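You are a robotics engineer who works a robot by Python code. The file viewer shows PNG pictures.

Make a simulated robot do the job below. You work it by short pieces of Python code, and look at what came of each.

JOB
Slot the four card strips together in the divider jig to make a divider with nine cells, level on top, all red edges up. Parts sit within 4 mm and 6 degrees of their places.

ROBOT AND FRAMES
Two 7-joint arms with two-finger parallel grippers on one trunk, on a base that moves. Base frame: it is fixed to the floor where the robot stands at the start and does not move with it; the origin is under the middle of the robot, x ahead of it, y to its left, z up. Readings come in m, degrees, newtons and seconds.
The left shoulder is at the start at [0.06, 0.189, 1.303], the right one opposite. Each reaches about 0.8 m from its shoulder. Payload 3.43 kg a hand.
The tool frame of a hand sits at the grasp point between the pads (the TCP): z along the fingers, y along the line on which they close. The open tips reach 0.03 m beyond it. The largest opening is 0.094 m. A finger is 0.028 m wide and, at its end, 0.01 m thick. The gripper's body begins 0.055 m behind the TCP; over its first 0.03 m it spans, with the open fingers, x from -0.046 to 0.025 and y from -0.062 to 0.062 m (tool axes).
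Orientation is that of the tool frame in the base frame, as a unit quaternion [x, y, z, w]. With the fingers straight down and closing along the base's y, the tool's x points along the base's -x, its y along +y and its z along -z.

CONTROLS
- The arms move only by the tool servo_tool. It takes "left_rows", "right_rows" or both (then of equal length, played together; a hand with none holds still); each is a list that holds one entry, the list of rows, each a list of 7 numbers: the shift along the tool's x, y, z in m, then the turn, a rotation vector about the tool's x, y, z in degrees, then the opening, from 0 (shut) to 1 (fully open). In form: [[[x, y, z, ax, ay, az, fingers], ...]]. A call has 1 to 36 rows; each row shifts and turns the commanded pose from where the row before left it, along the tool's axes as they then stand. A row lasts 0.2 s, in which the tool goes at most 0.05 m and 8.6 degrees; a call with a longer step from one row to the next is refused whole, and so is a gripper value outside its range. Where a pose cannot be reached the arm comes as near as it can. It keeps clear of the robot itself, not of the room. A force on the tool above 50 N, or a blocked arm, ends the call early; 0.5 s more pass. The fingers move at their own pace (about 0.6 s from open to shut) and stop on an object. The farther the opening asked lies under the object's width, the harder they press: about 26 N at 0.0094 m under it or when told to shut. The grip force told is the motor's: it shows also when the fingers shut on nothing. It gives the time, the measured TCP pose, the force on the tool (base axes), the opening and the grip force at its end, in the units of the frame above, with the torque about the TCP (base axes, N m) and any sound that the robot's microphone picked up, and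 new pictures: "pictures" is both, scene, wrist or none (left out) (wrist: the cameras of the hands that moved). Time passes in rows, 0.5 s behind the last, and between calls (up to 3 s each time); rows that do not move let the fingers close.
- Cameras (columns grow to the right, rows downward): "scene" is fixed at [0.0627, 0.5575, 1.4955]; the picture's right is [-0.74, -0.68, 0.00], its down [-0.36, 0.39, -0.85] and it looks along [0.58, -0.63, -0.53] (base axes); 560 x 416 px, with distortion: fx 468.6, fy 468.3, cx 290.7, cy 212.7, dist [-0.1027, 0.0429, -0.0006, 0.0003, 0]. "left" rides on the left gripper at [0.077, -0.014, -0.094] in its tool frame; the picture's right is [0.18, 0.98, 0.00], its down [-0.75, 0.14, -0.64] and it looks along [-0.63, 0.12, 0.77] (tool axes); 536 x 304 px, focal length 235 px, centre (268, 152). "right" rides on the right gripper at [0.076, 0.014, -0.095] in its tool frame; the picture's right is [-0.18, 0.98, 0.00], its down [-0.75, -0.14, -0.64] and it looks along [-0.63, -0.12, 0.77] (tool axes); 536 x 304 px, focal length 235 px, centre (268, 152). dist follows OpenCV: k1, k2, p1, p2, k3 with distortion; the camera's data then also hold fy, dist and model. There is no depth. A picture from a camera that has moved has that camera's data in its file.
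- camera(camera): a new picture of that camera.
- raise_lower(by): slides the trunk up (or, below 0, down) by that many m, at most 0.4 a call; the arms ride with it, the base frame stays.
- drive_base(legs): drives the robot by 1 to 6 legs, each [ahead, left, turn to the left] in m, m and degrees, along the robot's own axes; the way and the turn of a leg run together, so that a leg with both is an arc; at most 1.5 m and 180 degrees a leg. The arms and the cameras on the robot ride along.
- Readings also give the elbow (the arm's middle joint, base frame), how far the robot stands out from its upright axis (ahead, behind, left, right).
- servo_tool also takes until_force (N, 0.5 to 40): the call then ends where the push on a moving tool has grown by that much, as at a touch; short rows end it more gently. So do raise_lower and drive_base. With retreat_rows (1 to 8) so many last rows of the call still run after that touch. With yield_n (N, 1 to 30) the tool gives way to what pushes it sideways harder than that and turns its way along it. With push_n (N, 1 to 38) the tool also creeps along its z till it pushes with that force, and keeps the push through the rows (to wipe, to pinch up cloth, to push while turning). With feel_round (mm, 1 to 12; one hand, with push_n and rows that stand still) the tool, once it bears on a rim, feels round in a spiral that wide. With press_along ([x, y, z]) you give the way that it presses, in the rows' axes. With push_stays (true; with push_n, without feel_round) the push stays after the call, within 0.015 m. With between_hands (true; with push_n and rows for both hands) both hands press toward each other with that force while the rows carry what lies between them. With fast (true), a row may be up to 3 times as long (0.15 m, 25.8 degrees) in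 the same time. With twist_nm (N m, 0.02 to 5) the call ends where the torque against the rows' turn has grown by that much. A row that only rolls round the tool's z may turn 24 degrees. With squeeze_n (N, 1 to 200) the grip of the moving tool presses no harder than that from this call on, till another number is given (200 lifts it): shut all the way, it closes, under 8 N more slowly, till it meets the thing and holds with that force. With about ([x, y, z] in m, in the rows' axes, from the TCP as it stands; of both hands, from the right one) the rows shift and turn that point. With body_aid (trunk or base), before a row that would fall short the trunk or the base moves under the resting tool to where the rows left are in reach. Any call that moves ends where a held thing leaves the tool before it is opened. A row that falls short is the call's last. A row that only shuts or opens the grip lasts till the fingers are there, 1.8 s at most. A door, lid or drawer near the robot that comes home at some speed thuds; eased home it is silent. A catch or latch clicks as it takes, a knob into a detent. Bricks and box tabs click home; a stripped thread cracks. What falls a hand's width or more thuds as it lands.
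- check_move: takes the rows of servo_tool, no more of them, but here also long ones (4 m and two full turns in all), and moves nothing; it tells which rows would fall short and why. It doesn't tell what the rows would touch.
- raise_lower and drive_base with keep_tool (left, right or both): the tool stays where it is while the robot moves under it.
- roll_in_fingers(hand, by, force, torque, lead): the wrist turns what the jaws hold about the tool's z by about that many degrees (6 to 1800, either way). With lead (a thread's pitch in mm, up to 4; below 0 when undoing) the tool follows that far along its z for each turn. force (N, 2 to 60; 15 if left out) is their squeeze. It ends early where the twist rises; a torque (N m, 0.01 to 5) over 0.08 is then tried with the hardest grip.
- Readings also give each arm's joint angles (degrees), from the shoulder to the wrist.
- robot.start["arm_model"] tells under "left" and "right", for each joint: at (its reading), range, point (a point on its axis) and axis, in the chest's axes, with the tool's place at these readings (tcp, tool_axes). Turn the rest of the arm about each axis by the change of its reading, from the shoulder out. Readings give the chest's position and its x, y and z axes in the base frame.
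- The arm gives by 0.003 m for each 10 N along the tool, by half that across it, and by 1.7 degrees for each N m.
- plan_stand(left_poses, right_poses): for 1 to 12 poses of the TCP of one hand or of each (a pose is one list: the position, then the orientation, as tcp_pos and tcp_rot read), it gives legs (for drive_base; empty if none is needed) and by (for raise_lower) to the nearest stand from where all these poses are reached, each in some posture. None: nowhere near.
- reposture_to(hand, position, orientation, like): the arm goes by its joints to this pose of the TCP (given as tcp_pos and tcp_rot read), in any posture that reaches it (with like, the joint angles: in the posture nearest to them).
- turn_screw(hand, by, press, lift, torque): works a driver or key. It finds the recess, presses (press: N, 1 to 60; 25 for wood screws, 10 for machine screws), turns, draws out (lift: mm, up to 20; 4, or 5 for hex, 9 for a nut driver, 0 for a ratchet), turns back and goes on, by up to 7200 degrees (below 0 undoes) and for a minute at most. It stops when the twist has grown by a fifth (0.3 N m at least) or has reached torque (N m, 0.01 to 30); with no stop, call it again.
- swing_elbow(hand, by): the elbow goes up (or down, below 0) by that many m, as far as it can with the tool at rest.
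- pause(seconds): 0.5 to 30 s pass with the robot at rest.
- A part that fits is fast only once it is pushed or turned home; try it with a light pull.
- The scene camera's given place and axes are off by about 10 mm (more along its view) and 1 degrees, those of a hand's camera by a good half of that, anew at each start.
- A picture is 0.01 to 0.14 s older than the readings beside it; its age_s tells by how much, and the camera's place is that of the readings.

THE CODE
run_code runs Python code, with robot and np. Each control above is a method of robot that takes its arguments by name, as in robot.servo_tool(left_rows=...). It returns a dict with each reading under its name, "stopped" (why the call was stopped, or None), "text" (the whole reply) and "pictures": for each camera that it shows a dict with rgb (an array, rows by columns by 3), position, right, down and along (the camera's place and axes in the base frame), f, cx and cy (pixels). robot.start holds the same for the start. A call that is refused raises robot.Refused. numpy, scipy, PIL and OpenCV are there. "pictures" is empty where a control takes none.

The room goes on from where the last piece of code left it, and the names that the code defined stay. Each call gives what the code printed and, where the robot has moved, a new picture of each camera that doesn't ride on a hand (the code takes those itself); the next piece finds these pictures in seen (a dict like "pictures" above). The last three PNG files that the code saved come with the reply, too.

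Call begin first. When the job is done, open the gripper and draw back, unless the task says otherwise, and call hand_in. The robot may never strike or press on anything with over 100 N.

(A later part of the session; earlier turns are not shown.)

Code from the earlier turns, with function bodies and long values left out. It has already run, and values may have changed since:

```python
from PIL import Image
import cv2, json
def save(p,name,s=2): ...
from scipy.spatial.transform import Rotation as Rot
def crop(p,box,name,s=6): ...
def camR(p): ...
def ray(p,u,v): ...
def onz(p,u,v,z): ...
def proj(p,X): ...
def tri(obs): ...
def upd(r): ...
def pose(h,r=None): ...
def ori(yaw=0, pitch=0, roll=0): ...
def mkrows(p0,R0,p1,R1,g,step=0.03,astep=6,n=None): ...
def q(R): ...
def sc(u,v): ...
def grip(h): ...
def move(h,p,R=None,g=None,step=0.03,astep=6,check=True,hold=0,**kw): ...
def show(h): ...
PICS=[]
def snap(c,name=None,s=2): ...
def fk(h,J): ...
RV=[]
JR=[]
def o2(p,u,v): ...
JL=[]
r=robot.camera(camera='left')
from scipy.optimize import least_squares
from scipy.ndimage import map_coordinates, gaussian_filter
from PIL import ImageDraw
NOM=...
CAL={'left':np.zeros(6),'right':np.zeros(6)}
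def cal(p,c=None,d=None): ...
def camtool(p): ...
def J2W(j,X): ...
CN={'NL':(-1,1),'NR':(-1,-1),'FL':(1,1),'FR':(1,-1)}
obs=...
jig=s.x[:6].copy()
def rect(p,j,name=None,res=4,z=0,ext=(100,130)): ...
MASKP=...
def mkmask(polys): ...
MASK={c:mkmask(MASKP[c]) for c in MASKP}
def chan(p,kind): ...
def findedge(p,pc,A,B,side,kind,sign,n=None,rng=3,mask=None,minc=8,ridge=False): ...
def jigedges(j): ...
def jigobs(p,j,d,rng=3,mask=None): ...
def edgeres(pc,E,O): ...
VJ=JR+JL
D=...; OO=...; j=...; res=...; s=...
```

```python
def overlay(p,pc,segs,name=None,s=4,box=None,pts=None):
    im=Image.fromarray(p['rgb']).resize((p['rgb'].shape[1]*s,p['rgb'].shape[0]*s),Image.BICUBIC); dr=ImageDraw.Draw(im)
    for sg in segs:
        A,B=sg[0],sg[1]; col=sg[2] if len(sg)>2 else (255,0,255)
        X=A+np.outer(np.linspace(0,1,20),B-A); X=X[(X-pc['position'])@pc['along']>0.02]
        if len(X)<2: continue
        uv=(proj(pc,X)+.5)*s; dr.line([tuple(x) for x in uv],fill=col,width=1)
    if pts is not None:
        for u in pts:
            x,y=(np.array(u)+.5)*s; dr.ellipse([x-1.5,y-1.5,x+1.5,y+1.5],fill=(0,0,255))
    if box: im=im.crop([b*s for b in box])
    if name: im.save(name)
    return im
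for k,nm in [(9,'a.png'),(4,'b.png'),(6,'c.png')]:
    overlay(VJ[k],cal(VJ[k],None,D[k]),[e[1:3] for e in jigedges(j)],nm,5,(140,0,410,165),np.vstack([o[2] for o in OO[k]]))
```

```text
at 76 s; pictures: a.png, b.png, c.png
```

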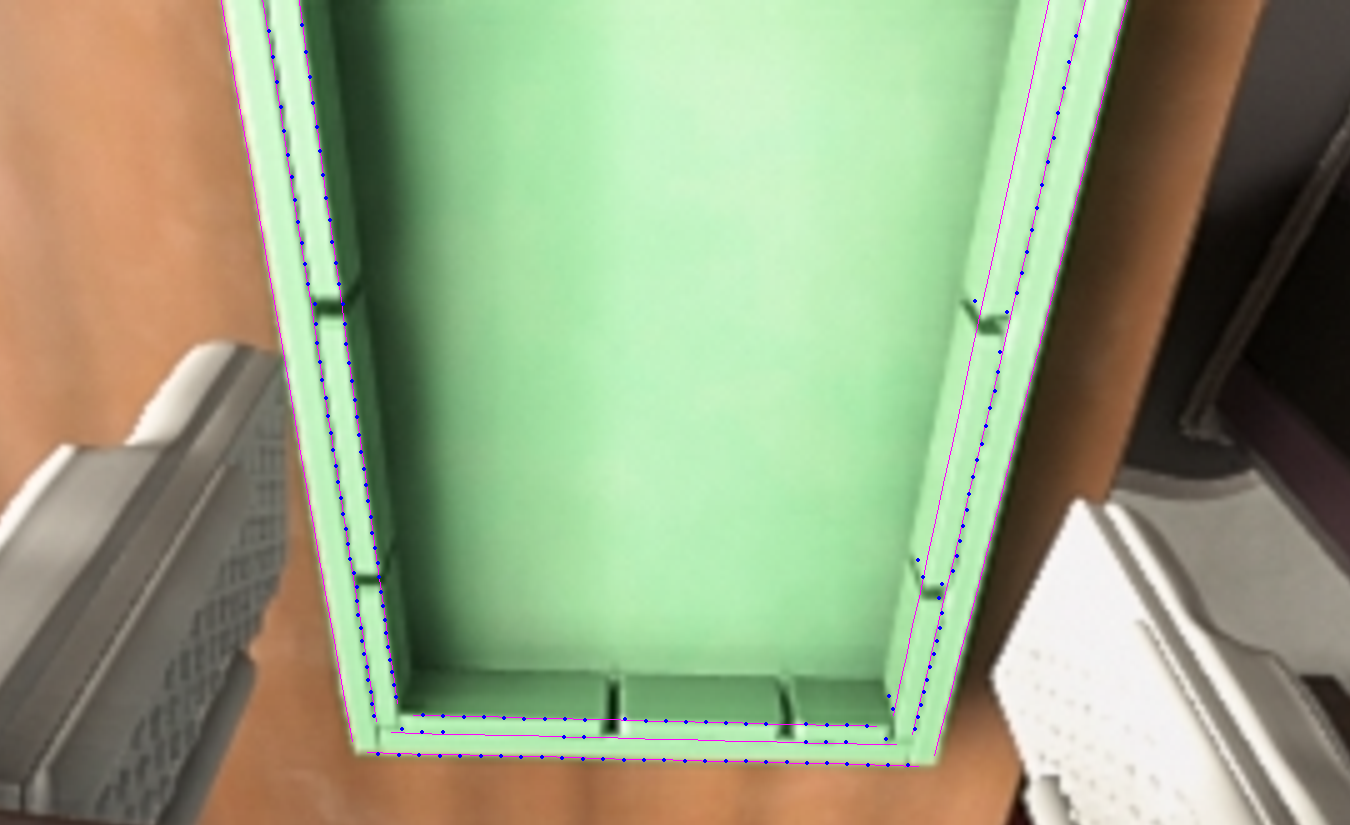

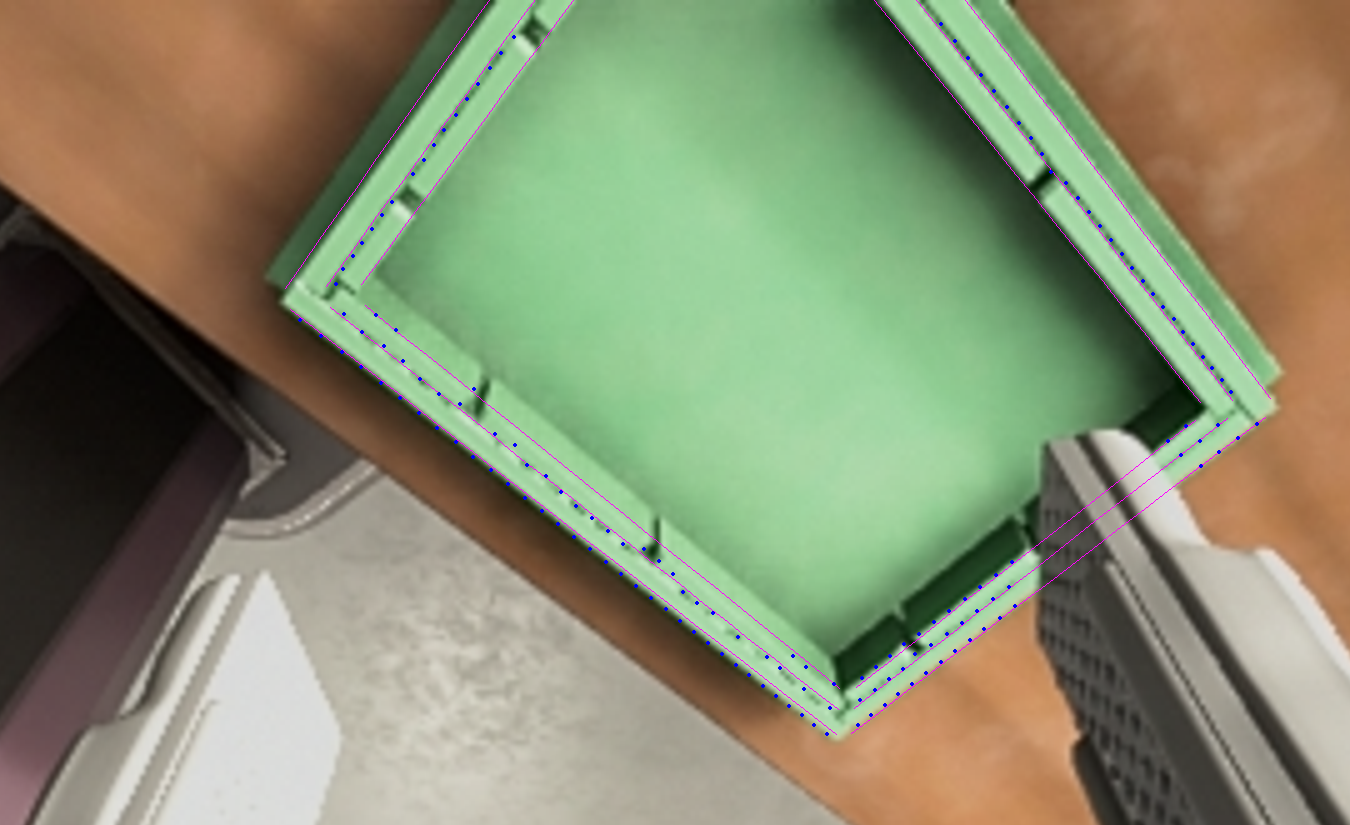

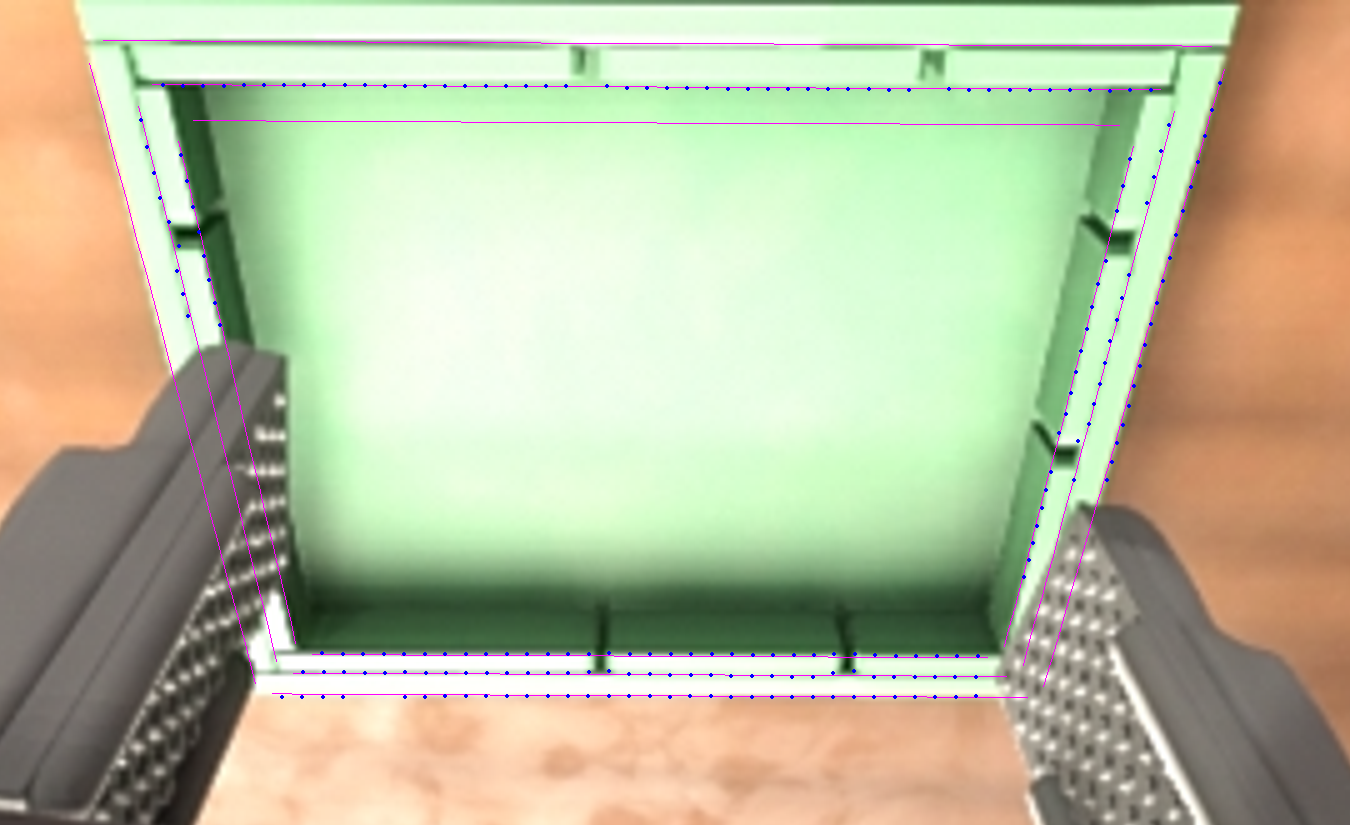

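```python
obs=[o for o in obs if not ((o[0] is JR[0] or o[0] is JL[0]) and o[1] in('NL','NR'))]+[(JL[0],'NR',310,1.5),(JL[0],'NL',776,2.5)]
def res(x):
    j=x[:6]; C={'left':x[6:12],'right':x[12:18]}; o=[]
    for p,n,u,v in obs:
        o+=list(proj(cal(p,C[p['cam']]),J2W(j,np.array([CN[n][0]*j[4],CN[n][1]*j[5],0])))[0]-[u/2-0.5,v/2-0.5])
    return np.r_[o,x[6:]/np.tile([4,4,4,.6,.6,.6],2)*0.5]
s=least_squares(res,np.r_[542,-168,890,-2.5,83,112,np.zeros(12)])
print(s.x.reshape(3,6)); print(s.fun[:-12].round(1))
jig=s.x[:6].copy(); CAL['left']=s.x[6:12].copy(); CAL['right']=s.x[12:18].copy()
def fitall(VJ,j,D,rngs):
  for it,rng in enumerate(rngs):
    OO=[jigobs(p,j,d,rng) for p,d in zip(VJ,D)]
    def res(x):
        j=x[:8]; C={'left':x[8:14],'right':x[14:20]}; D=x[20:].reshape(-1,6); E=jigedges(j)
        o=[edgeres(cal(p,C[p['cam']],d),E,O)/0.5 for p,d,O in zip(VJ,D,OO)]
        o=np.concatenate(o); o=np.sign(o)*np.sqrt(2*(np.sqrt(1+o*o)-1))*0.6
        return np.r_[o,x[8:20]/np.tile([4,4,4,.6,.6,.6],2),(D/[.5,.5,.5,.08,.08,.08]).ravel()]
    s=least_squares(res,np.r_[j,CAL['left'],CAL['right'],D.ravel()],x_scale='jac')
    j=s.x[:8].copy();CAL['left']=s.x[8:14].copy();CAL['right']=s.x[14:20].copy();D=s.x[20:].reshape(-1,6).copy()
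    print(j,CAL)
  print('sd',np.sqrt(np.diag(np.linalg.inv(s.jac.T@s.jac)))[:20].round(2))
  print(D.round(2))
  for p,d,O in zip(VJ,D,OO):
    print(p['cam'],[(o[0],len(o[1]),round(float(np.median(edgeres(cal(p,None,d),jigedges(j),[o]))),2)) for o in O])
  return j,D,OO
j,D,OO=fitall(VJ,np.r_[jig,8,14.5],np.zeros((len(VJ),6)),[2.5,2,1.5])
```

```text
[[ 540.171  -170.5913  879.4741   -3.4033   86.5942  116.538 ]
 [  -3.1648    1.681    -0.2769   -0.903    -0.2118   -0.3786]
 [  -3.5968   -4.0069   -1.6377   -0.1226   -0.0291    0.1424]]
[-0.5 -0.2 -0.1  0.3 -0.8 -0.   0.5  0.6  0.2 -0.1 -0.4  0.5  0.5 -0.7  0.2 -0.2 -0.2 -0.2 -0.1 -0.1 -0.2 -0.4  0.8  0.3  0.2  0.6 -0.3 -0.3 -0.1
  0.3]
[ 540.2453 -170.7285  879.5363   -3.36     86.843   116.7405    7.8848   14.563 ] {'left': array([-4.0643,  3.2605,  0.6656, -0.6322,  0.0215, -0.3317]), 'right': array([-1.7989, -4.517 , -1.9766, -0.2505, -0.2507, -0.0757])}
[ 540.2678 -170.7126  879.6603   -3.3561   86.808   116.6846    7.8875   14.5562] {'left': array([-4.0094,  3.2668,  0.6745, -0.6426,  0.019 , -0.3423]), 'right': array([-1.8174, -4.4387, -1.9028, -0.247 , -0.2439, -0.0789])}
[ 540.2562 -170.716   879.6371   -3.3524   86.8187  116.7057    7.8641   14.5503] {'left': array([-3.9967,  3.1665,  0.6182, -0.6598,  0.0172, -0.3486]), 'right': array([-1.8449, -4.4713, -1.9469, -0.2514, -0.2396, -0.0786])}
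sd [0.26 0.28 3.09 0.3  0.4  0.57 0.08 0.1  0.96 1.95 2.22 0.13 0.23 0.25 0.88 1.93 2.23 0.11 0.21 0.25]
[[-0.03  0.05  0.55 -0.03 -0.01  0.01]
 [-0.62  0.04 -0.12  0.   -0.07 -0.05]
 [ 0.3  -0.21 -0.17  0.04  0.05 -0.02]
 [ 0.48  0.59 -0.52 -0.05  0.05  0.03]
 [-0.01 -0.26 -0.03  0.04  0.    0.01]
 [-0.14 -0.28  0.26 -0.   -0.03  0.01]
 [-0.34  0.13 -0.11  0.   -0.03 -0.05]
 [-0.3   0.04  0.09  0.   -0.05  0.  ]
 [-0.04 -0.48 -0.14  0.05 -0.   -0.  ]
 [ 0.61  0.36  0.17 -0.06  0.07  0.05]]
right [(0, 32, 0.01), (1, 32, -0.07), (2, 32, 0.03), (4, 53, -0.06), (7, 14, 0.02), (8, 18, -0.23), (9, 24, -0.01), (10, 20, -0.15), (11, 18, -0.08)]
right [(1, 39, -0.03), (2, 37, 0.06), (4, 36, -0.05), (5, 5, 0.64), (6, 27, -0.14), (7, 18, 0.4), (8, 21, -0.03)]
right [(0, 35, 0.07), (1, 34, -0.14), (2, 33, -0.03), (7, 22, 0.12), (8, 25, -0.1), (9, 28, 0.04), (10, 27, -0.09), (11, 25, -0.0)]
right [(1, 40, 0.0), (2, 37, 0.1), (4, 30, 0.02), (5, 6, 0.59), (9, 25, 0.02), (10, 24, -0.12), (11, 22, 0.02)]
right [(1, 27, -0.07), (3, 34, -0.46), (4, 26, 0.21), (5, 6, 0.24), (7, 18, 0.04), (9, 16, 0.05), (10, 15, -0.11), (11, 14, 0.09)]
right [(0, 34, 0.18), (1, 35, -0.1), (2, 35, -0.05), (6, 31, -0.02), (7, 26, 0.13), (8, 23, -0.21), (9, 40, 0.12), (10, 34, -0.12), (11, 33, -0.09)]
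left [(0, 33, -0.14), (1, 34, 0.02), (2, 34, 0.15), (4, 51, -0.11), (6, 21, -0.21), (7, 14, 0.23), (8, 22, 0.05), (10, 10, 0.0), (11, 9, 0.17)]
left [(1, 40, -0.12), (2, 36, 0.04), (4, 29, -0.05), (5, 4, 0.14), (9, 27, 0.0), (10, 21, -0.2), (11, 22, 0.12)]
left [(0, 36, 0.27), (1, 36, -0.2), (2, 36, -0.13), (6, 34, -0.09), (7, 29, 0.22), (8, 27, -0.17), (9, 25, 0.07), (10, 24, -0.08), (11, 24, -0.03)]
left [(1, 39, -0.1), (2, 37, 0.01), (4, 38, -0.09), (5, 4, 0.72), (6, 27, -0.08), (7, 9, 0.33), (8, 21, 0.1)]
at 76 s; pictures: none, as the robot has not moved
```

```python
def rectpatch(p,pc,O,ex,ey,xs,ys):
    Y,X=np.meshgrid(ys,xs,indexing='ij'); W=O+np.outer(X.ravel(),ex)/1000+np.outer(Y.ravel(),ey)/1000
    uv=proj(pc,W).astype(np.float32)
    return cv2.remap(p['rgb'],uv[:,0].reshape(X.shape),uv[:,1].reshape(X.shape),cv2.INTER_CUBIC)
RJ=Rot.from_euler('z',j[3],degrees=True); EX,EY,EZ=RJ.apply(np.eye(3)); JO=j[:3]/1000
gx=[-45.5,4.0]; gy=[-14.5,55.5]
def groovepatch(k,wall,g,res=12,half=9):
    p=VJ[k]; pc=cal(p,None,D[k]); s_=np.arange(-half,half,1/res)
    if wall in 'LR':
        sg=1 if wall=='L' else -1; O=JO+EX*g/1000+EY*sg*(j[5]-11)/1000; return rectpatch(p,pc,O,EX,EY*sg,s_,s_[::-1])
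    sg=1 if wall=='F' else -1; O=JO+EY*g/1000+EX*sg*(j[4]-11)/1000; return rectpatch(p,pc,O,EY,EX*sg,s_,s_[::-1])
rows=[]
for lst in [[(k,'L',gx[0]) for k in (1,9,0,6,2,4)],[(k,'L',gx[1]) for k in (1,9,5,8,2,4)],[(k,'R',gx[0]) for k in (3,7,0,6,2,4)],[(k,'R',gx[1]) for k in (3,7,5,8,2,0)],[(k,'F',gy[0]) for k in (5,8,0,6,1,7)],[(k,'F',gy[1]) for k in (5,8,0,6,1,7)],[(k,'N',gy[0]) for k in (0,6,1,3,7,9)],[(k,'N',gy[1]) for k in (0,6,1,3,7,9)]]:
    r_=[]
    for a in lst:
        im=groovepatch(*a,res=10).copy(); im[::2,90]=(255,0,0); im[-8:,::10]=(255,0,0); im[:,0]=255; r_.append(im)
    rows.append(np.hstack(r_))
Image.fromarray(np.vstack(rows)).save('a.png')
```

```text
at 76 s; pictures: a.png
```

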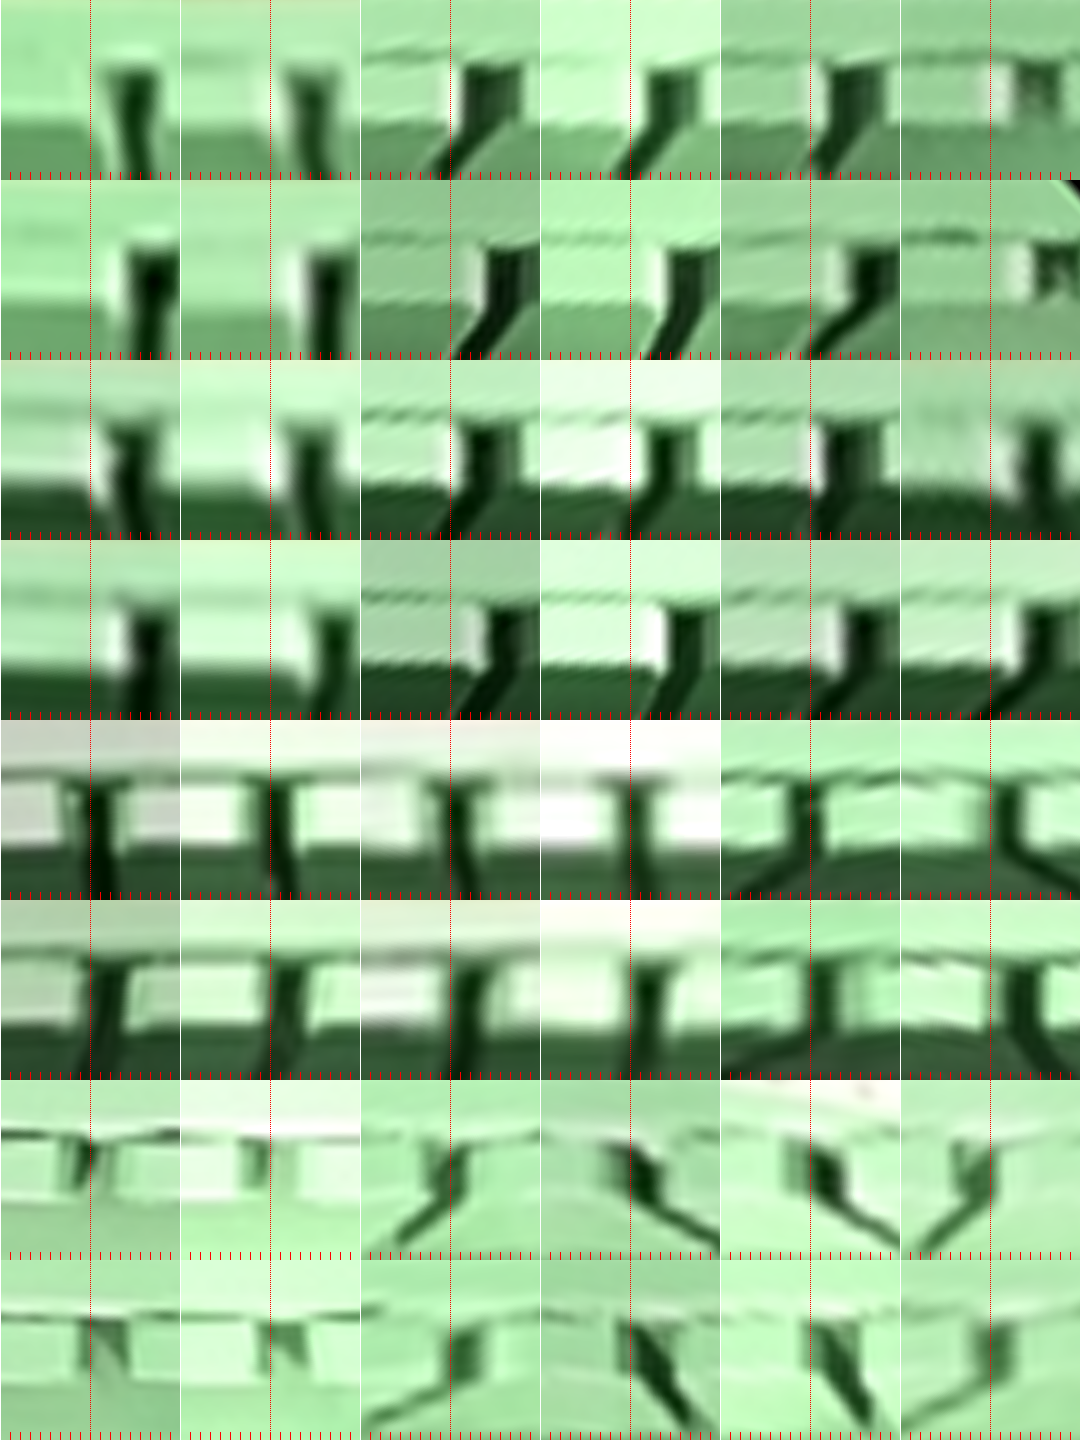

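```python
gx=[-42.2,9.5]; gy=[-14.1,57.5]
def oc(p,u,v): return (cal(p),u/2-0.5,v/2-0.5)
T={'1m':[(0,298,22),(2,428,257),(3,360,136)],'1p':[(1,709,199),(3,706,113),(4,751,186)],
'2m':[(0,415,126),(2,502,197),(3,447,207),(4,460,236),(5,421,77)],'2p':[(0,800,135),(1,594,267),(3,754,213),(4,787,257),(5,738,84)],
'3m':[(2,562,299),(5,318,151)],'3p':[(0,776,213),(1,520,271),(5,728,160)],
'4m':[(2,629,296),(3,375,307),(4,397,291)],'4p':[(1,452,280)],
'3s2':[(0,572,208),(3,571,268),(5,553,157),(4,589,280)],'3s1':[(0,408,204),(3,440,264),(4,457,268)],
'4s1':[(0,522,269),(3,532,313),(4,547,303),(5,510,219)],'4s2':[(0,661,273),(3,649,317),(4,663,313),(5,638,221)]}
PT={}
for k,v in T.items():
    if len(v)>1: X,e=tri([oc(RV[i],u,w) for i,u,w in v]); PT[k]=X; print(k,X,e)
    else: PT[k]=onz(*oc(RV[v[0][0]],*v[0][1:]),PT['4m'][2]); print(k,PT[k])
for s_ in '1234':
    d=PT[s_+'p']-PT[s_+'m']; print(s_,np.linalg.norm(d),np.degrees(np.arctan2(-d[0],d[1])))
for s_ in '34':
    d=PT[s_+'p']-PT[s_+'m']; d/=np.linalg.norm(d); print(s_,[(PT[s_+k]-PT[s_+'m'])@d for k in('s1','s2','p')])
```

```text
1m [0.6625 0.1486 0.9014] [array([ 0.2, -0.3]), array([ 0., -0.]), array([-0.2,  0.2])]
1p [0.6607 0.3037 0.9049] [array([0.8, 1.2]), array([-1.7,  2. ]), array([ 0.8, -1.7])]
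2m [0.6998 0.1831 0.9059] [array([-0.1, -0.2]), array([-1. ,  1.8]), array([-0.2,  1.2]), array([ 1.1, -1.4]), array([0.9, 0.5])]
2p [0.7121 0.3375 0.9047] [array([-0.8, -0.2]), array([0.9, 0.5]), array([-1. ,  1.4]), array([ 1.3, -0.9]), array([0. , 0.4])]
3m [0.7316 0.1201 0.8982] [array([0.2, 0.1]), array([ 0. , -0.2])]
3p [0.7506 0.3402 0.9002] [array([-0.6, -0.3]), array([0.3, 0.2]), array([0.2, 0.5])]
4m [0.7651 0.1281 0.9053] [array([-0.8,  0.7]), array([0.4, 1.2]), array([ 0.4, -1. ])]
4p [0.7857 0.3394 0.9053]
3s2 [0.7402 0.2449 0.9065] [array([-0.6,  0.5]), array([-0.3,  0.8]), array([ 0.5, -0.8]), array([ 0.3, -0.5])]
3s1 [0.7334 0.1729 0.9064] [array([ 0.4, -0.5]), array([-0.4,  0.4]), array([ 0. , -0.1])]
4s1 [0.7728 0.2203 0.9062] [array([-0.2,  0.2]), array([-1.1,  0.8]), array([ 0.2, -0.4]), array([ 1.2, -0.6])]
4s2 [0.7787 0.2907 0.9068] [array([1.1, 0.3]), array([-1. ,  0.6]), array([ 0.3, -0.4]), array([-0.2, -0.5])]
1 0.15524301005615618 0.655540530485978
2 0.15488002867133926 -4.561571342626719
3 0.22085654439751032 -4.929098111076909
4 0.21227738345512578 -5.585880864266345
3 [np.float64(0.05281538595097649), np.float64(0.125137065947665), np.float64(0.22085654439751032)]
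4 [np.float64(0.09250162158904326), np.float64(0.16310139003282415), np.float64(0.21227738345512576)]
at 76 s; pictures: none, as the robot has not moved
```

```python
TH=3.0
def sframe(s):
    # s: x,y,z(top centre, mm), yaw (u along +y at 0), lean, pitch
    R=Rot.from_euler('z',s[3],degrees=True)*Rot.from_euler('y',s[4],degrees=True)*Rot.from_euler('x',s[5],degrees=True)
    return np.array(s[:3])/1000,R     # local: x normal, y along, z up
def stripedges(s,Ln,H,t):
    O,R=sframe(s); W=lambda *a:O+R.apply(np.array(a)/1000); E=[]
    for sg in (1,-1):
        E.append(('top',W(sg*t/2,-Ln/2+3,0),W(sg*t/2,Ln/2-3,0),R.apply([sg,0,0])))
    for sg in (1,-1):
        E.append(('tend',W(-t/2,sg*Ln/2,0),W(t/2,sg*Ln/2,0),R.apply([0,sg,0])))
    for sg in (1,-1):
        E.append(('bot',W(sg*t/2,-Ln/2+3,-H),W(sg*t/2,Ln/2-3,-H),R.apply([sg,0,0])))
    for sg in (1,-1):
      for e in (1,-1):
        E.append(('end',W(sg*t/2,e*Ln/2,-10),W(sg*t/2,e*Ln/2,-H+3),R.apply([0,e,0])))
    return E
def stripobs(p,d,s,Ln,H,t,rng,bot=False):
    pc=cal(p,None,d); O=[]
    for i,(typ,A,B,nn) in enumerate(stripedges(s,Ln,H,t)):
        f=[]
        if typ=='top': f=findedge(p,pc,A,B,nn,'g',-1,rng=rng,minc=35)
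        elif typ=='tend': f=findedge(p,pc,A,B,nn,'g',-1,n=1,rng=rng+1,minc=20); f=f*4
        elif typ=='bot' and bot and (pc['position']-A)@nn>0.025: f=findedge(p,pc,A,B,np.array([0,0,-1.]),'rb',-1,rng=rng+1,minc=20)
        if len(f)>2: O.append((i,np.array([x[0] for x in f]),np.array([x[1] for x in f]),np.array([x[2] for x in f])))
    return O
SS=[]
for s_ in '1234':
    d=PT[s_+'p']-PT[s_+'m']; c=(PT[s_+'p']+PT[s_+'m'])*500
    SS.append([c[0],c[1],904.5,np.degrees(np.arctan2(-d[0],d[1])),0,0])
SS=np.array(SS); SS[2,:2]=[740.0,229.5]
dims=np.array([155.5,214.5,3.0]); HH=50.
def rob(o): return np.sign(o)*np.sqrt(2*np.log1p(o*o/2))*0.6
DS=np.zeros((len(RV),6))
# first the points, for the mount
def res(x):
    o=[]
    for i,(k,v) in enumerate([kv for kv in T.items() if len(kv[1])>1]):
        X=np.r_[x[7+2*i:9+2*i],x[6]]/1000
        for n,u,w in v: o+=list((proj(cal(RV[n],x[:6]),X)[0]-[u/2-.5,w/2-.5])/0.6)
    return np.r_[o,(x[:6]-CAL['left'])/[1,3,3,.2,.2,.2]]
s=least_squares(res,np.r_[CAL['left'],904,np.concatenate([PT[k][:2]*1000 for k in T if len(T[k])>1])])
print(s.x[:7],s.x[7:].reshape(-1,2),(s.fun*0.6).round(1))
```

```text
[ -4.0219   8.1599  -4.0374  -0.6531  -0.0345  -0.0684 910.6451] [[662.5721 149.7921]
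 [661.1427 304.9039]
 [700.9503 182.4882]
 [713.6683 338.3429]
 [731.4362 123.1672]
 [750.7612 338.4202]
 [765.6498 126.9328]
 [742.7133 245.0639]
 [735.4173 172.0213]
 [775.4431 219.9245]
 [782.2453 291.2142]] [-0.  -0.3 -0.5 -0.1 -0.   0.9  0.1  0.5 -0.7  0.7  0.3 -0.9 -0.3 -0.3  0.3  0.6 -0.3  0.8  0.9 -0.9  0.5 -0.3 -0.4 -0.5 -0.5  0.  -0.5  1.1  0.1
 -0.   0.8 -0.8  0.6  0.6  0.4 -0.7 -0.7  0.6 -0.   0.4  0.5 -0.8 -0.3 -0.1 -0.   0.8  0.1 -0.6 -0.5  0.6 -0.1  0.5  0.7 -0.8 -0.  -0.5  0.4 -0.3
 -0.4  0.3 -0.1  0.2 -0.2  0.4 -1.   0.6 -0.1 -0.4  1.2 -0.7  1.   0.4 -0.8  0.3 -0.4 -0.8  0.1 -0.3 -0.   1.  -0.9  0.  -0.2  0.8]
at 76 s; pictures: none, as the robot has not moved
```

```python
CAL['left']=s.x[:6].copy(); XY=s.x[7:].reshape(-1,2); ZT=s.x[6]
SS=[]
for a,b in [(XY[0],XY[1]),(XY[2],XY[3]),(XY[4],XY[5]),(XY[6],XY[6]+(XY[10]-XY[6])/np.linalg.norm(XY[10]-XY[6])*215.5)]:
    d=b-a; SS.append([*((a+b)/2),ZT,np.degrees(np.arctan2(-d[0],d[1])),0,0])
SS=np.array(SS); dims=np.array([156.,215.5,3.0])
j[2]+=6.5; CAL['right']+=np.array([0,.64,-.77,0,0,0])*6.5
SIG=np.array([.45,.45,.45,.06,.06,.06])
for rng in [2,1.5,1.2]:
    OO=[jigobs(p,j,d,1.5) for p,d in zip(VJ,D)]
    OS=[[stripobs(p,d,SS[k],dims[k//2],HH,dims[2],rng) for k in range(4)] for p,d in zip(RV,DS)]
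    def unpack(x):
        j=x[:8]; C={'left':x[8:14],'right':x[14:20]}; S_=np.zeros((4,6)); S_[:,[0,1,3]]=x[20:32].reshape(4,3); S_[:,2]=x[32]
        return j,C,S_,x[33:36],x[36:96].reshape(-1,6),x[96:].reshape(-1,6)
    def res(x):
        j,C,S_,dm,D,DS=unpack(x); E=jigedges(j); ES=[stripedges(S_[k],dm[k//2],HH,dm[2]) for k in range(4)]
        o=[edgeres(cal(p,C[p['cam']],d),E,O) for p,d,O in zip(VJ,D,OO)]
        for p,d,O4 in zip(RV,DS,OS):
            pc=cal(p,C['left'],d); o+=[edgeres(pc,ES[k],O4[k]) for k in range(4)]
        return np.r_[rob(np.concatenate(o)/0.5),x[8:20]/np.tile([5,5,5,.6,.6,.6],2),(D/SIG).ravel(),(DS/SIG).ravel()]
    s=least_squares(res,np.r_[j,CAL['left'],CAL['right'],SS[:,[0,1,3]].ravel(),SS[0,2],dims,D.ravel(),DS.ravel()],x_scale='jac',max_nfev=12)
    j,C,SS,dims,D,DS=unpack(s.x.copy()); CAL.update(C)
print(j,CAL,SS,dims,sep='\n'); print('sd',np.sqrt(np.diag(np.linalg.inv(s.jac.T@s.jac)))[:36].round(2)); print(D.round(2),DS.round(2))
p=RV[0]; tp,tR=camtool(p)
print(proj(cal(p),tp+tR.apply(np.array([[14,47,30],[-14,47,30],[14,-47,30],[-14,-47,30]])/1000))*2+1)
p=JR[0]; tp,tR=camtool(p)
print(proj(cal(p),tp+tR.apply(np.array([[14,47,30],[-14,47,30],[14,-47,30],[-14,-47,30]])/1000))*2+1)
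for k,nm in [(3,'a.png'),(4,'b.png'),(1,'c.png')]:
    overlay(RV[k],cal(RV[k],None,DS[k]),[e[1:3] for i in range(4) for e in stripedges(SS[i],dims[i//2],HH,dims[2])],nm,5,(150,0,420,165),np.vstack([o[2] for O in OS[k] for o in O]))
```

```text
[ 540.2914 -170.641   886.0399   -3.3796   86.7496  116.6143    7.8468   14.5308]
{'left': array([-3.7411,  7.7164, -3.9195, -0.5739,  0.0024, -0.3266]), 'right': array([-1.8246, -0.4991, -6.6305, -0.2592, -0.2433, -0.0519])}
[[661.9549 226.9114 909.9944   0.8061   0.       0.    ]
 [706.9401 260.2485 909.9944  -4.5346   0.       0.    ]
 [740.7478 231.1024 909.9944  -5.0651   0.       0.    ]
 [776.0138 233.9557 909.9944  -5.1443   0.       0.    ]]
[156.6524 216.5969   3.6093]
sd [0.21 0.22 1.69 0.19 0.32 0.45 0.08 0.09 0.54 1.1  1.47 0.08 0.15 0.15 0.77 1.19 1.51 0.1  0.16 0.16 0.34 0.36 0.21 0.3  0.33 0.2  0.35 0.38 0.2
 0.47 0.5  0.2  1.22 0.75 1.05 0.05]
[[-0.02  0.12  0.55 -0.02 -0.    0.01]
 [-0.75  0.07 -0.12 -0.   -0.06 -0.03]
 [ 0.36 -0.22 -0.17  0.03  0.04 -0.01]
 [ 0.54  0.62 -0.44 -0.05  0.04  0.02]
 [ 0.   -0.36 -0.05  0.04  0.    0.01]
 [-0.14 -0.23  0.18  0.   -0.02  0.  ]
 [-0.44  0.06 -0.16 -0.   -0.03 -0.04]
 [-0.45  0.01  0.1  -0.   -0.05 -0.01]
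 [-0.12 -0.62 -0.17  0.04 -0.01 -0.  ]
 [ 0.54  0.45  0.19 -0.06  0.04  0.03]] [[-0.23  0.02 -0.02 -0.01 -0.01 -0.01]
 [ 0.07  0.29 -0.21 -0.01  0.02  0.  ]
 [ 0.14  0.53 -0.15 -0.03 -0.01  0.05]
 [-0.13  0.52  0.29 -0.04 -0.01 -0.  ]
 [ 0.21 -0.68  0.02  0.05  0.02 -0.01]
 [ 0.4  -0.52  0.06  0.04  0.04 -0.  ]]
[[705.8596 197.6146]
 [672.1229 269.2316]
 [397.4726 140.8649]
 [397.4156 224.4486]]
[[693.2671 174.1075]
 [691.033  252.5551]
 [389.8525 225.495 ]
 [420.0606 293.0546]]
at 76 s; pictures: a.png, b.png, c.png
```

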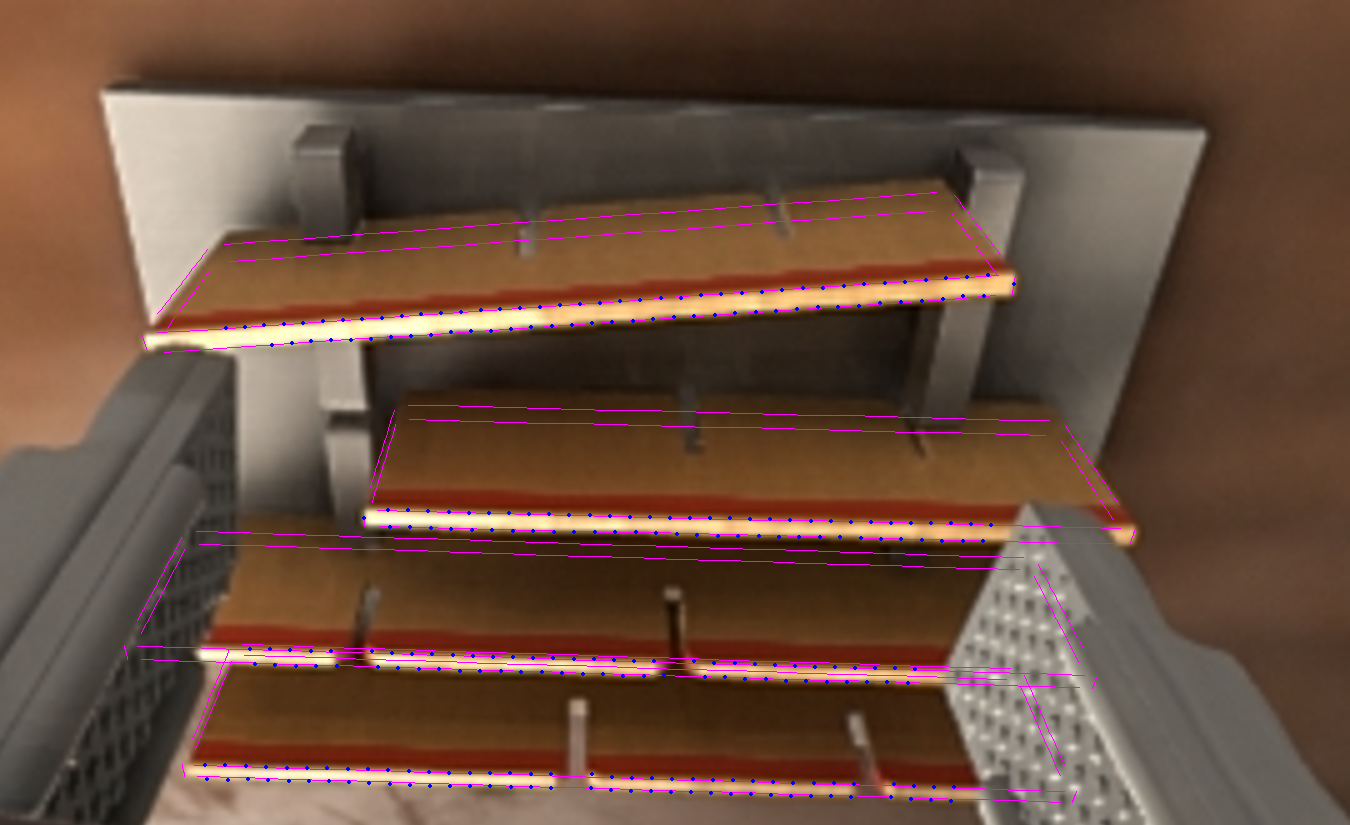

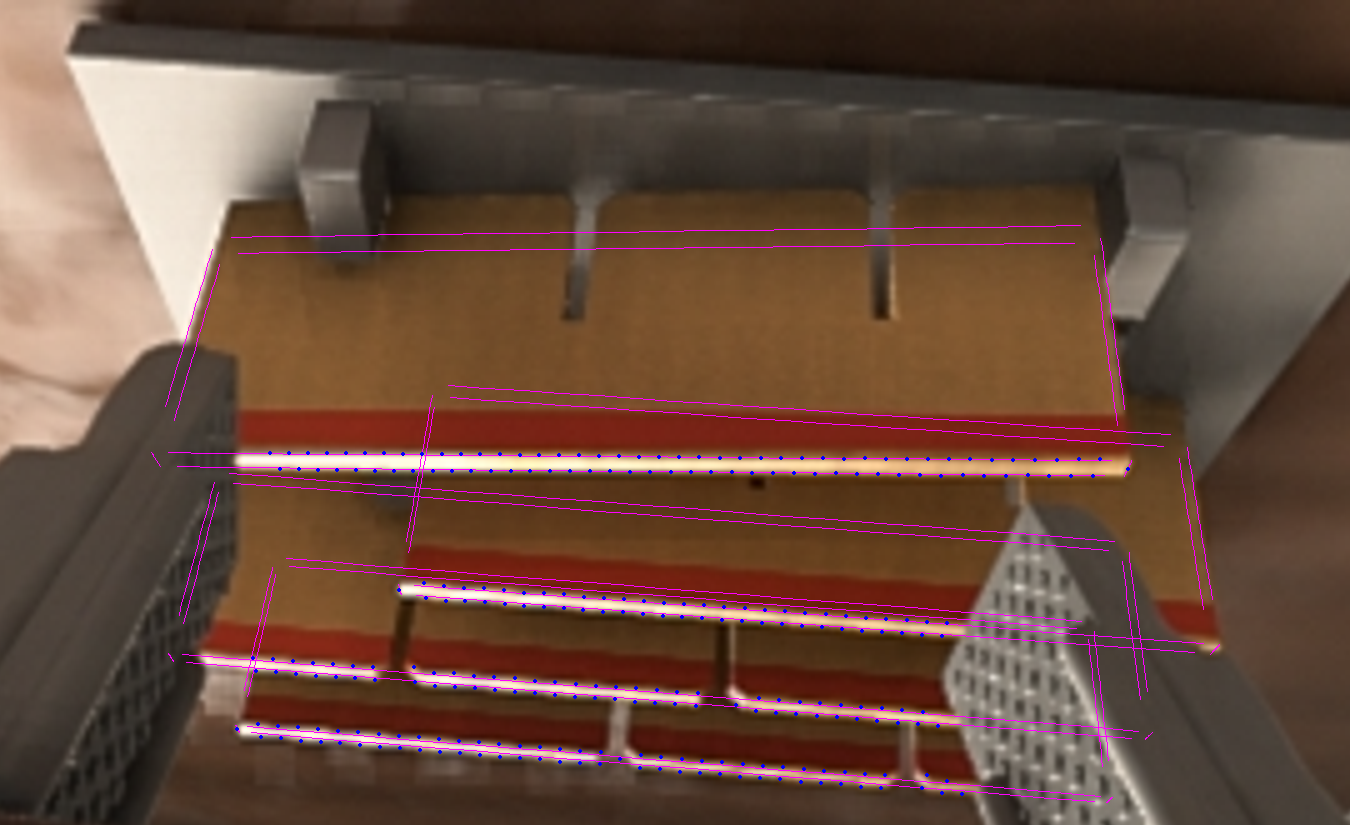

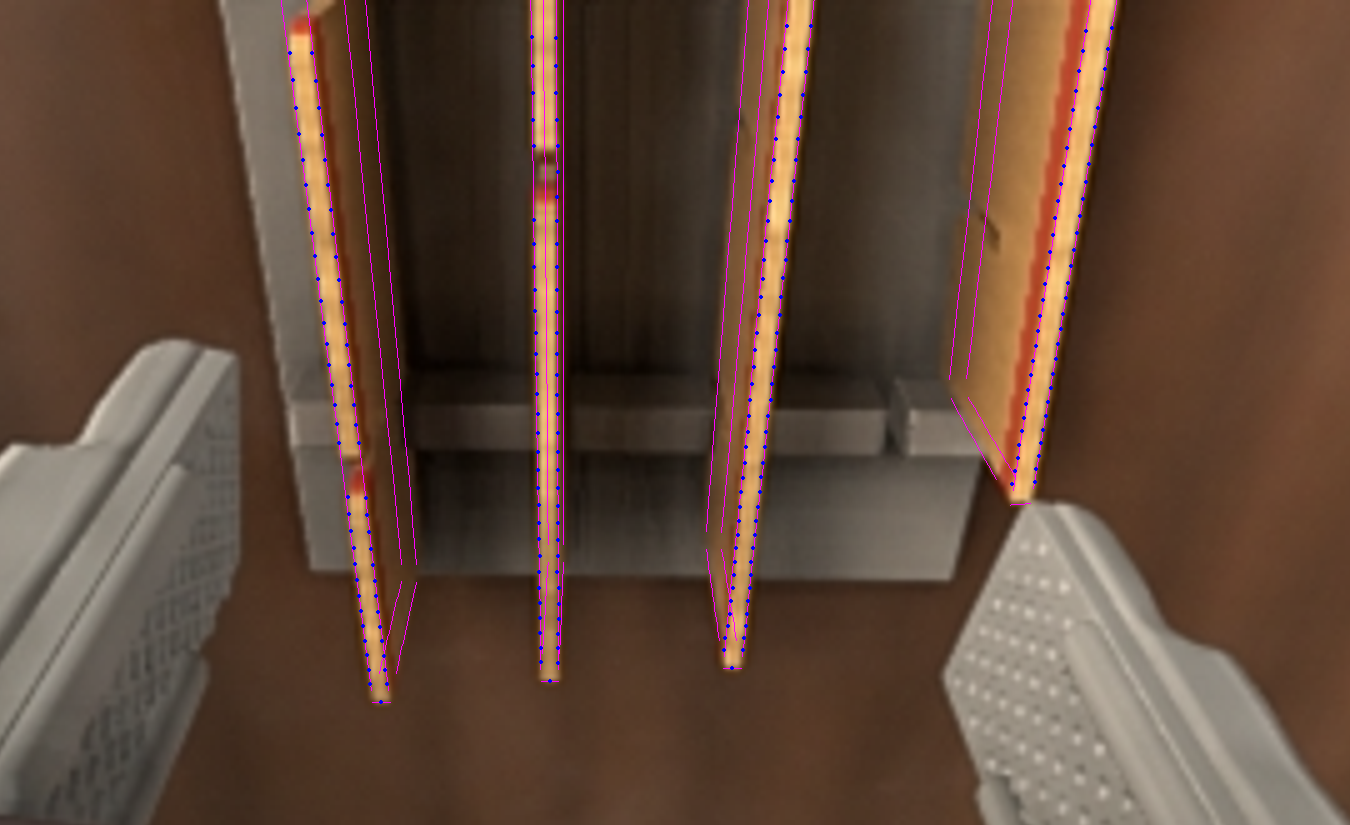

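```python
def facepatch(p,pc,s,Ln,side=-1,res=5,zr=(-70,8)):
    O,R=sframe(s); O=O+R.apply([side*0.0015,0,0]); xs=np.arange(-120,120,1/res); ys=np.arange(zr[1],zr[0],-1/res)
    im=rectpatch(p,pc,O,R.apply([0,1,0]),R.apply([0,0,1]),xs,ys).copy()
    im[-8:,::10*res]=(0,255,255); im[::10*res if 0 else 10**6]=0
    for z in range(0,zr[0],-10): im[int((zr[1]-z)*res),::6]=(0,255,255)
    im[::4,120*res]=(0,255,255)
    return im
ims=[facepatch(RV[k],cal(RV[k],None,DS[k]),SS[i],dims[i//2]) for k,i in [(4,0),(3,1),(0,2),(3,3)]]
Image.fromarray(np.vstack(ims)).save('a.png')
ims=[]
for k,w in [(5,'F'),(8,'F'),(7,'R'),(9,'L')]:
    p=VJ[k]; pc=cal(p,None,D[k])
    if w=='F': O=JO=j[:3]/1000; RJ=Rot.from_euler('z',j[3],degrees=True); EX,EY,EZ=RJ.apply(np.eye(3)); O=JO+EX*(j[4]-j[7])/1000; e=EY
    else: O=JO+EY*(1 if w=='L' else -1)*(j[5]-j[7])/1000; e=EX
    im=rectpatch(p,pc,O,e,EZ,np.arange(-120,120,.2),np.arange(8,-45,-.2)).copy()
    for z in range(0,-45,-10): im[int((8-z)*5),::6]=(255,0,0)
    im[-8:,::50]=(255,0,0)
    ims.append(im)
Image.fromarray(np.vstack(ims)).save('b.png')
```

```text
at 76 s; pictures: a.png, b.png
```

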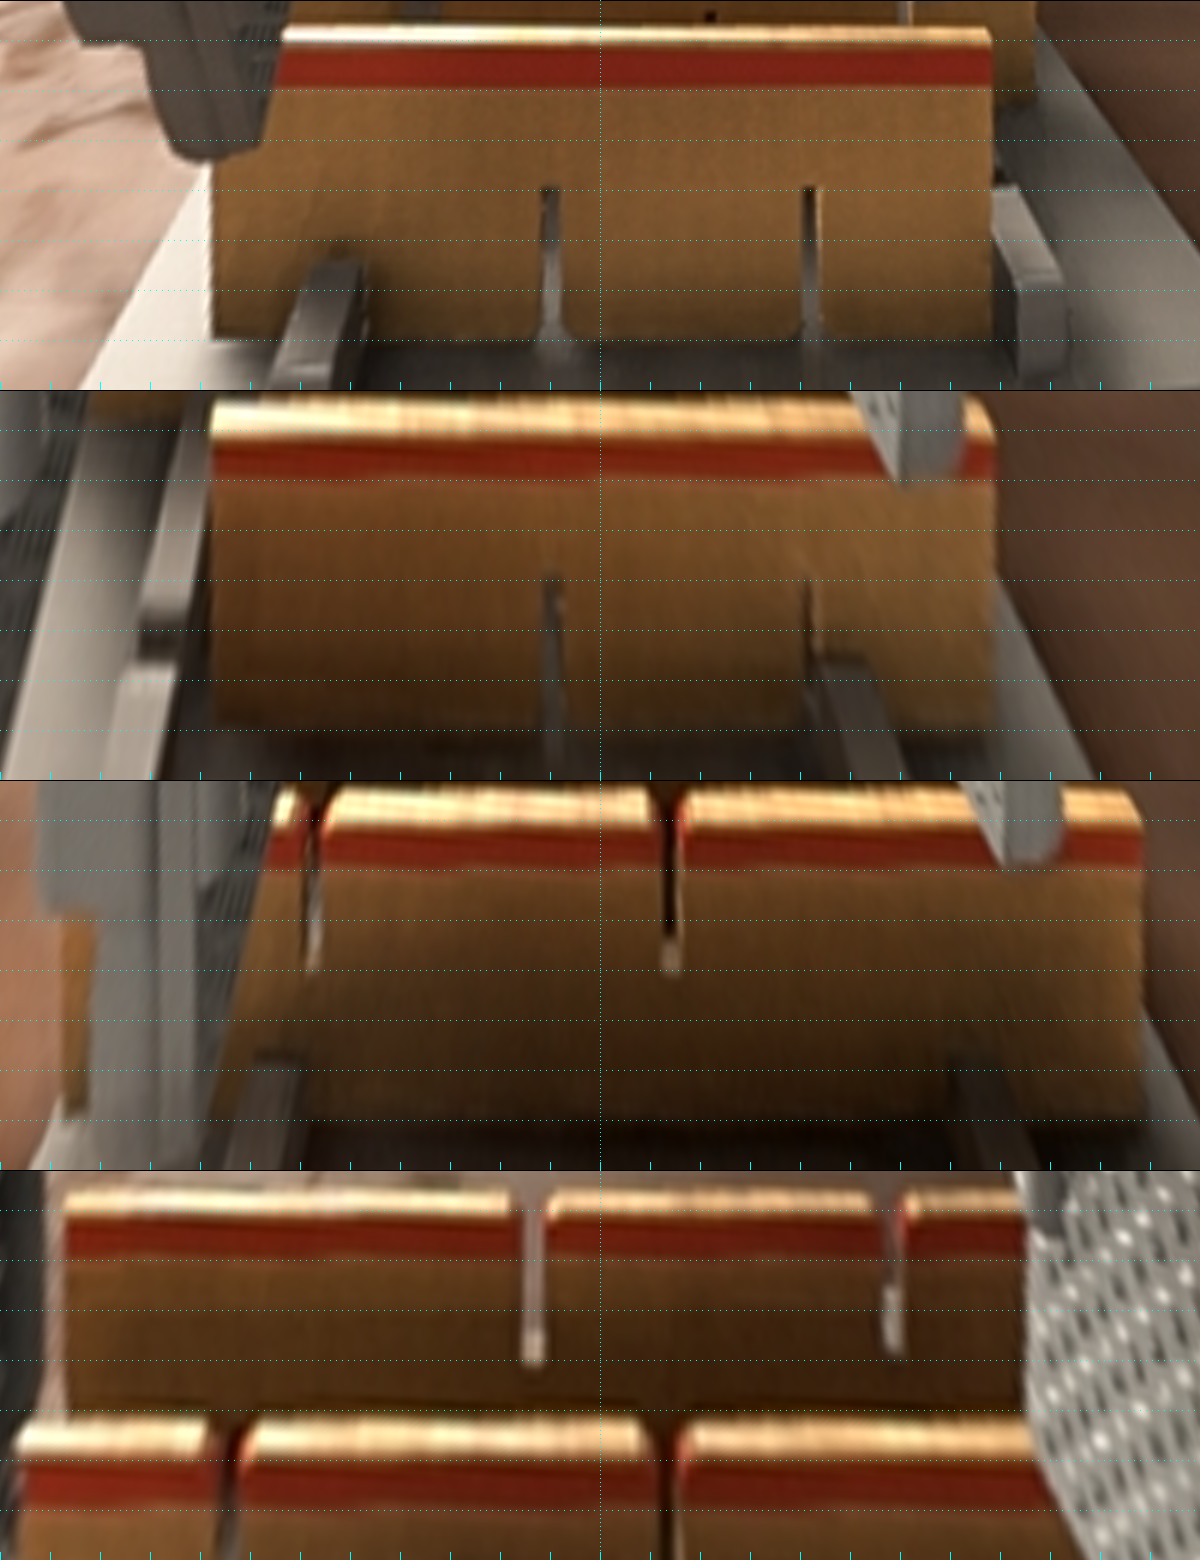

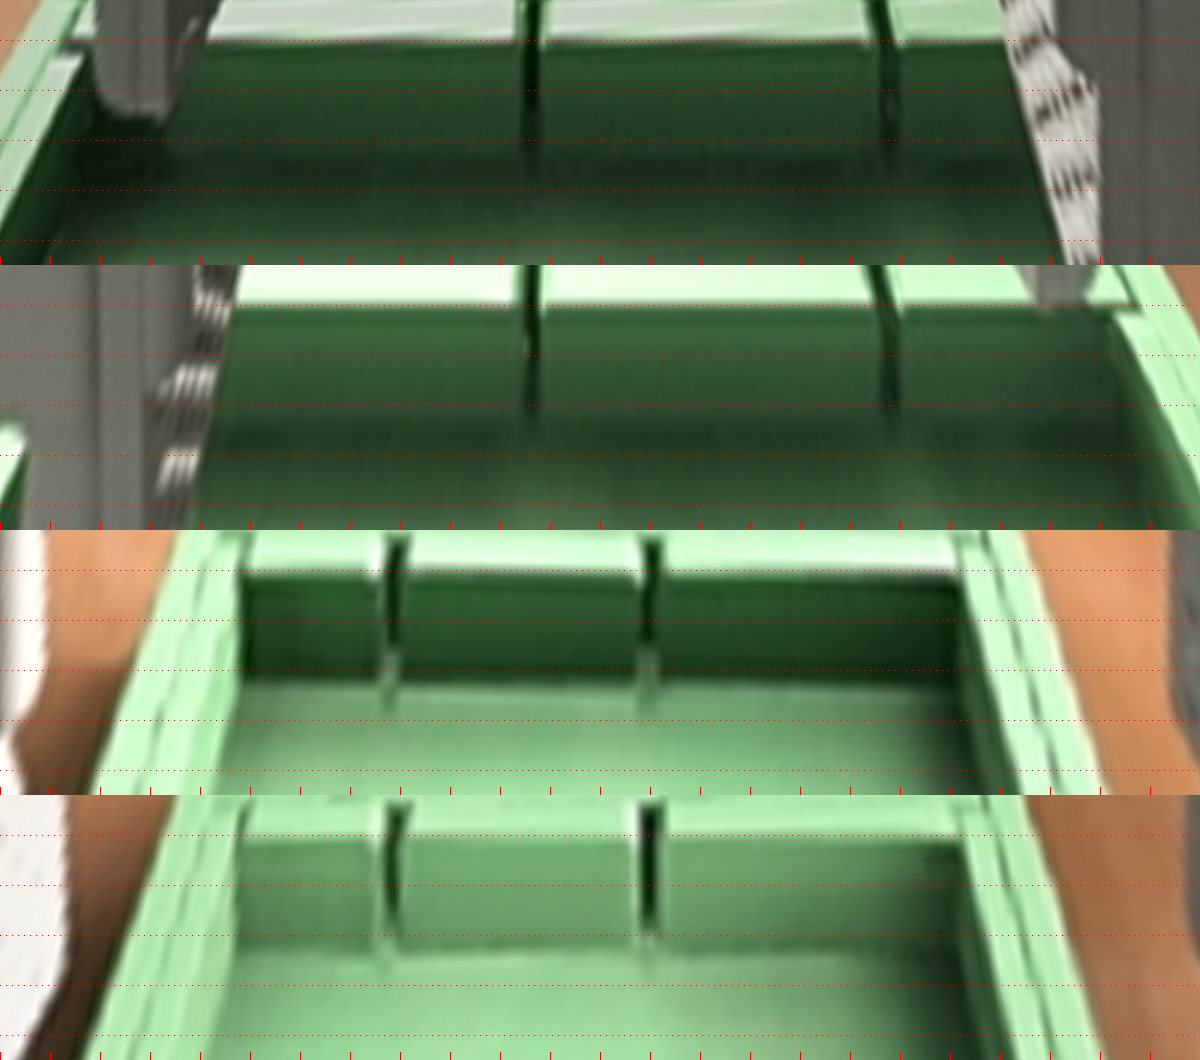

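```python
A=[];B=[]
for p,d in list(zip(VJ,D))+list(zip(RV,DS)):
    tp,tR=camtool(p); tp2,_=camtool(dict(cal(p,np.zeros(6),d)))
    A.append((p['tcp']-tp)*1000); B.append((tp2-tp)*1000)
A=np.array(A);B=np.array(B); print(np.corrcoef(A.ravel(),B.ravel())[0,1],A.std(),B.std(),np.polyfit(A.ravel(),B.ravel(),1))
HH=60.
def grasp_pose(s,u,yawoff,dz=0):
    O,R=sframe(s); return O+R.apply([0,u/1000,0])+[0,0,dz], ori(s[3]+yawoff)
move('left',[0.60,-0.05,1.06],ori(-5),g=0.22)
move('left',[0.72,0.2,1.02],ori(-95))
gp,gR=grasp_pose(SS[3],5,-90,0.05)
move('left',gp,gR,hold=2); show('left'); print(gp)
p=snap('left','a.png')
```

```text
0.6463705301811205 0.7429566422927584 0.3847494129283844 [0.3347 0.0228]
left [0.7759 0.2392 0.9581] rpy [ -0.16  -0.01 -95.43] F [0.8, 0.6, -0.1] T [0.01, -0.02, 0.01] w 0.021 gf 0.0 J [22.9, 66.8, 1.3, 73.8, -0.1, 38.3, -103.8]
[0.7765 0.2389 0.96  ]
at 84 s; pictures: scene, a.png
```

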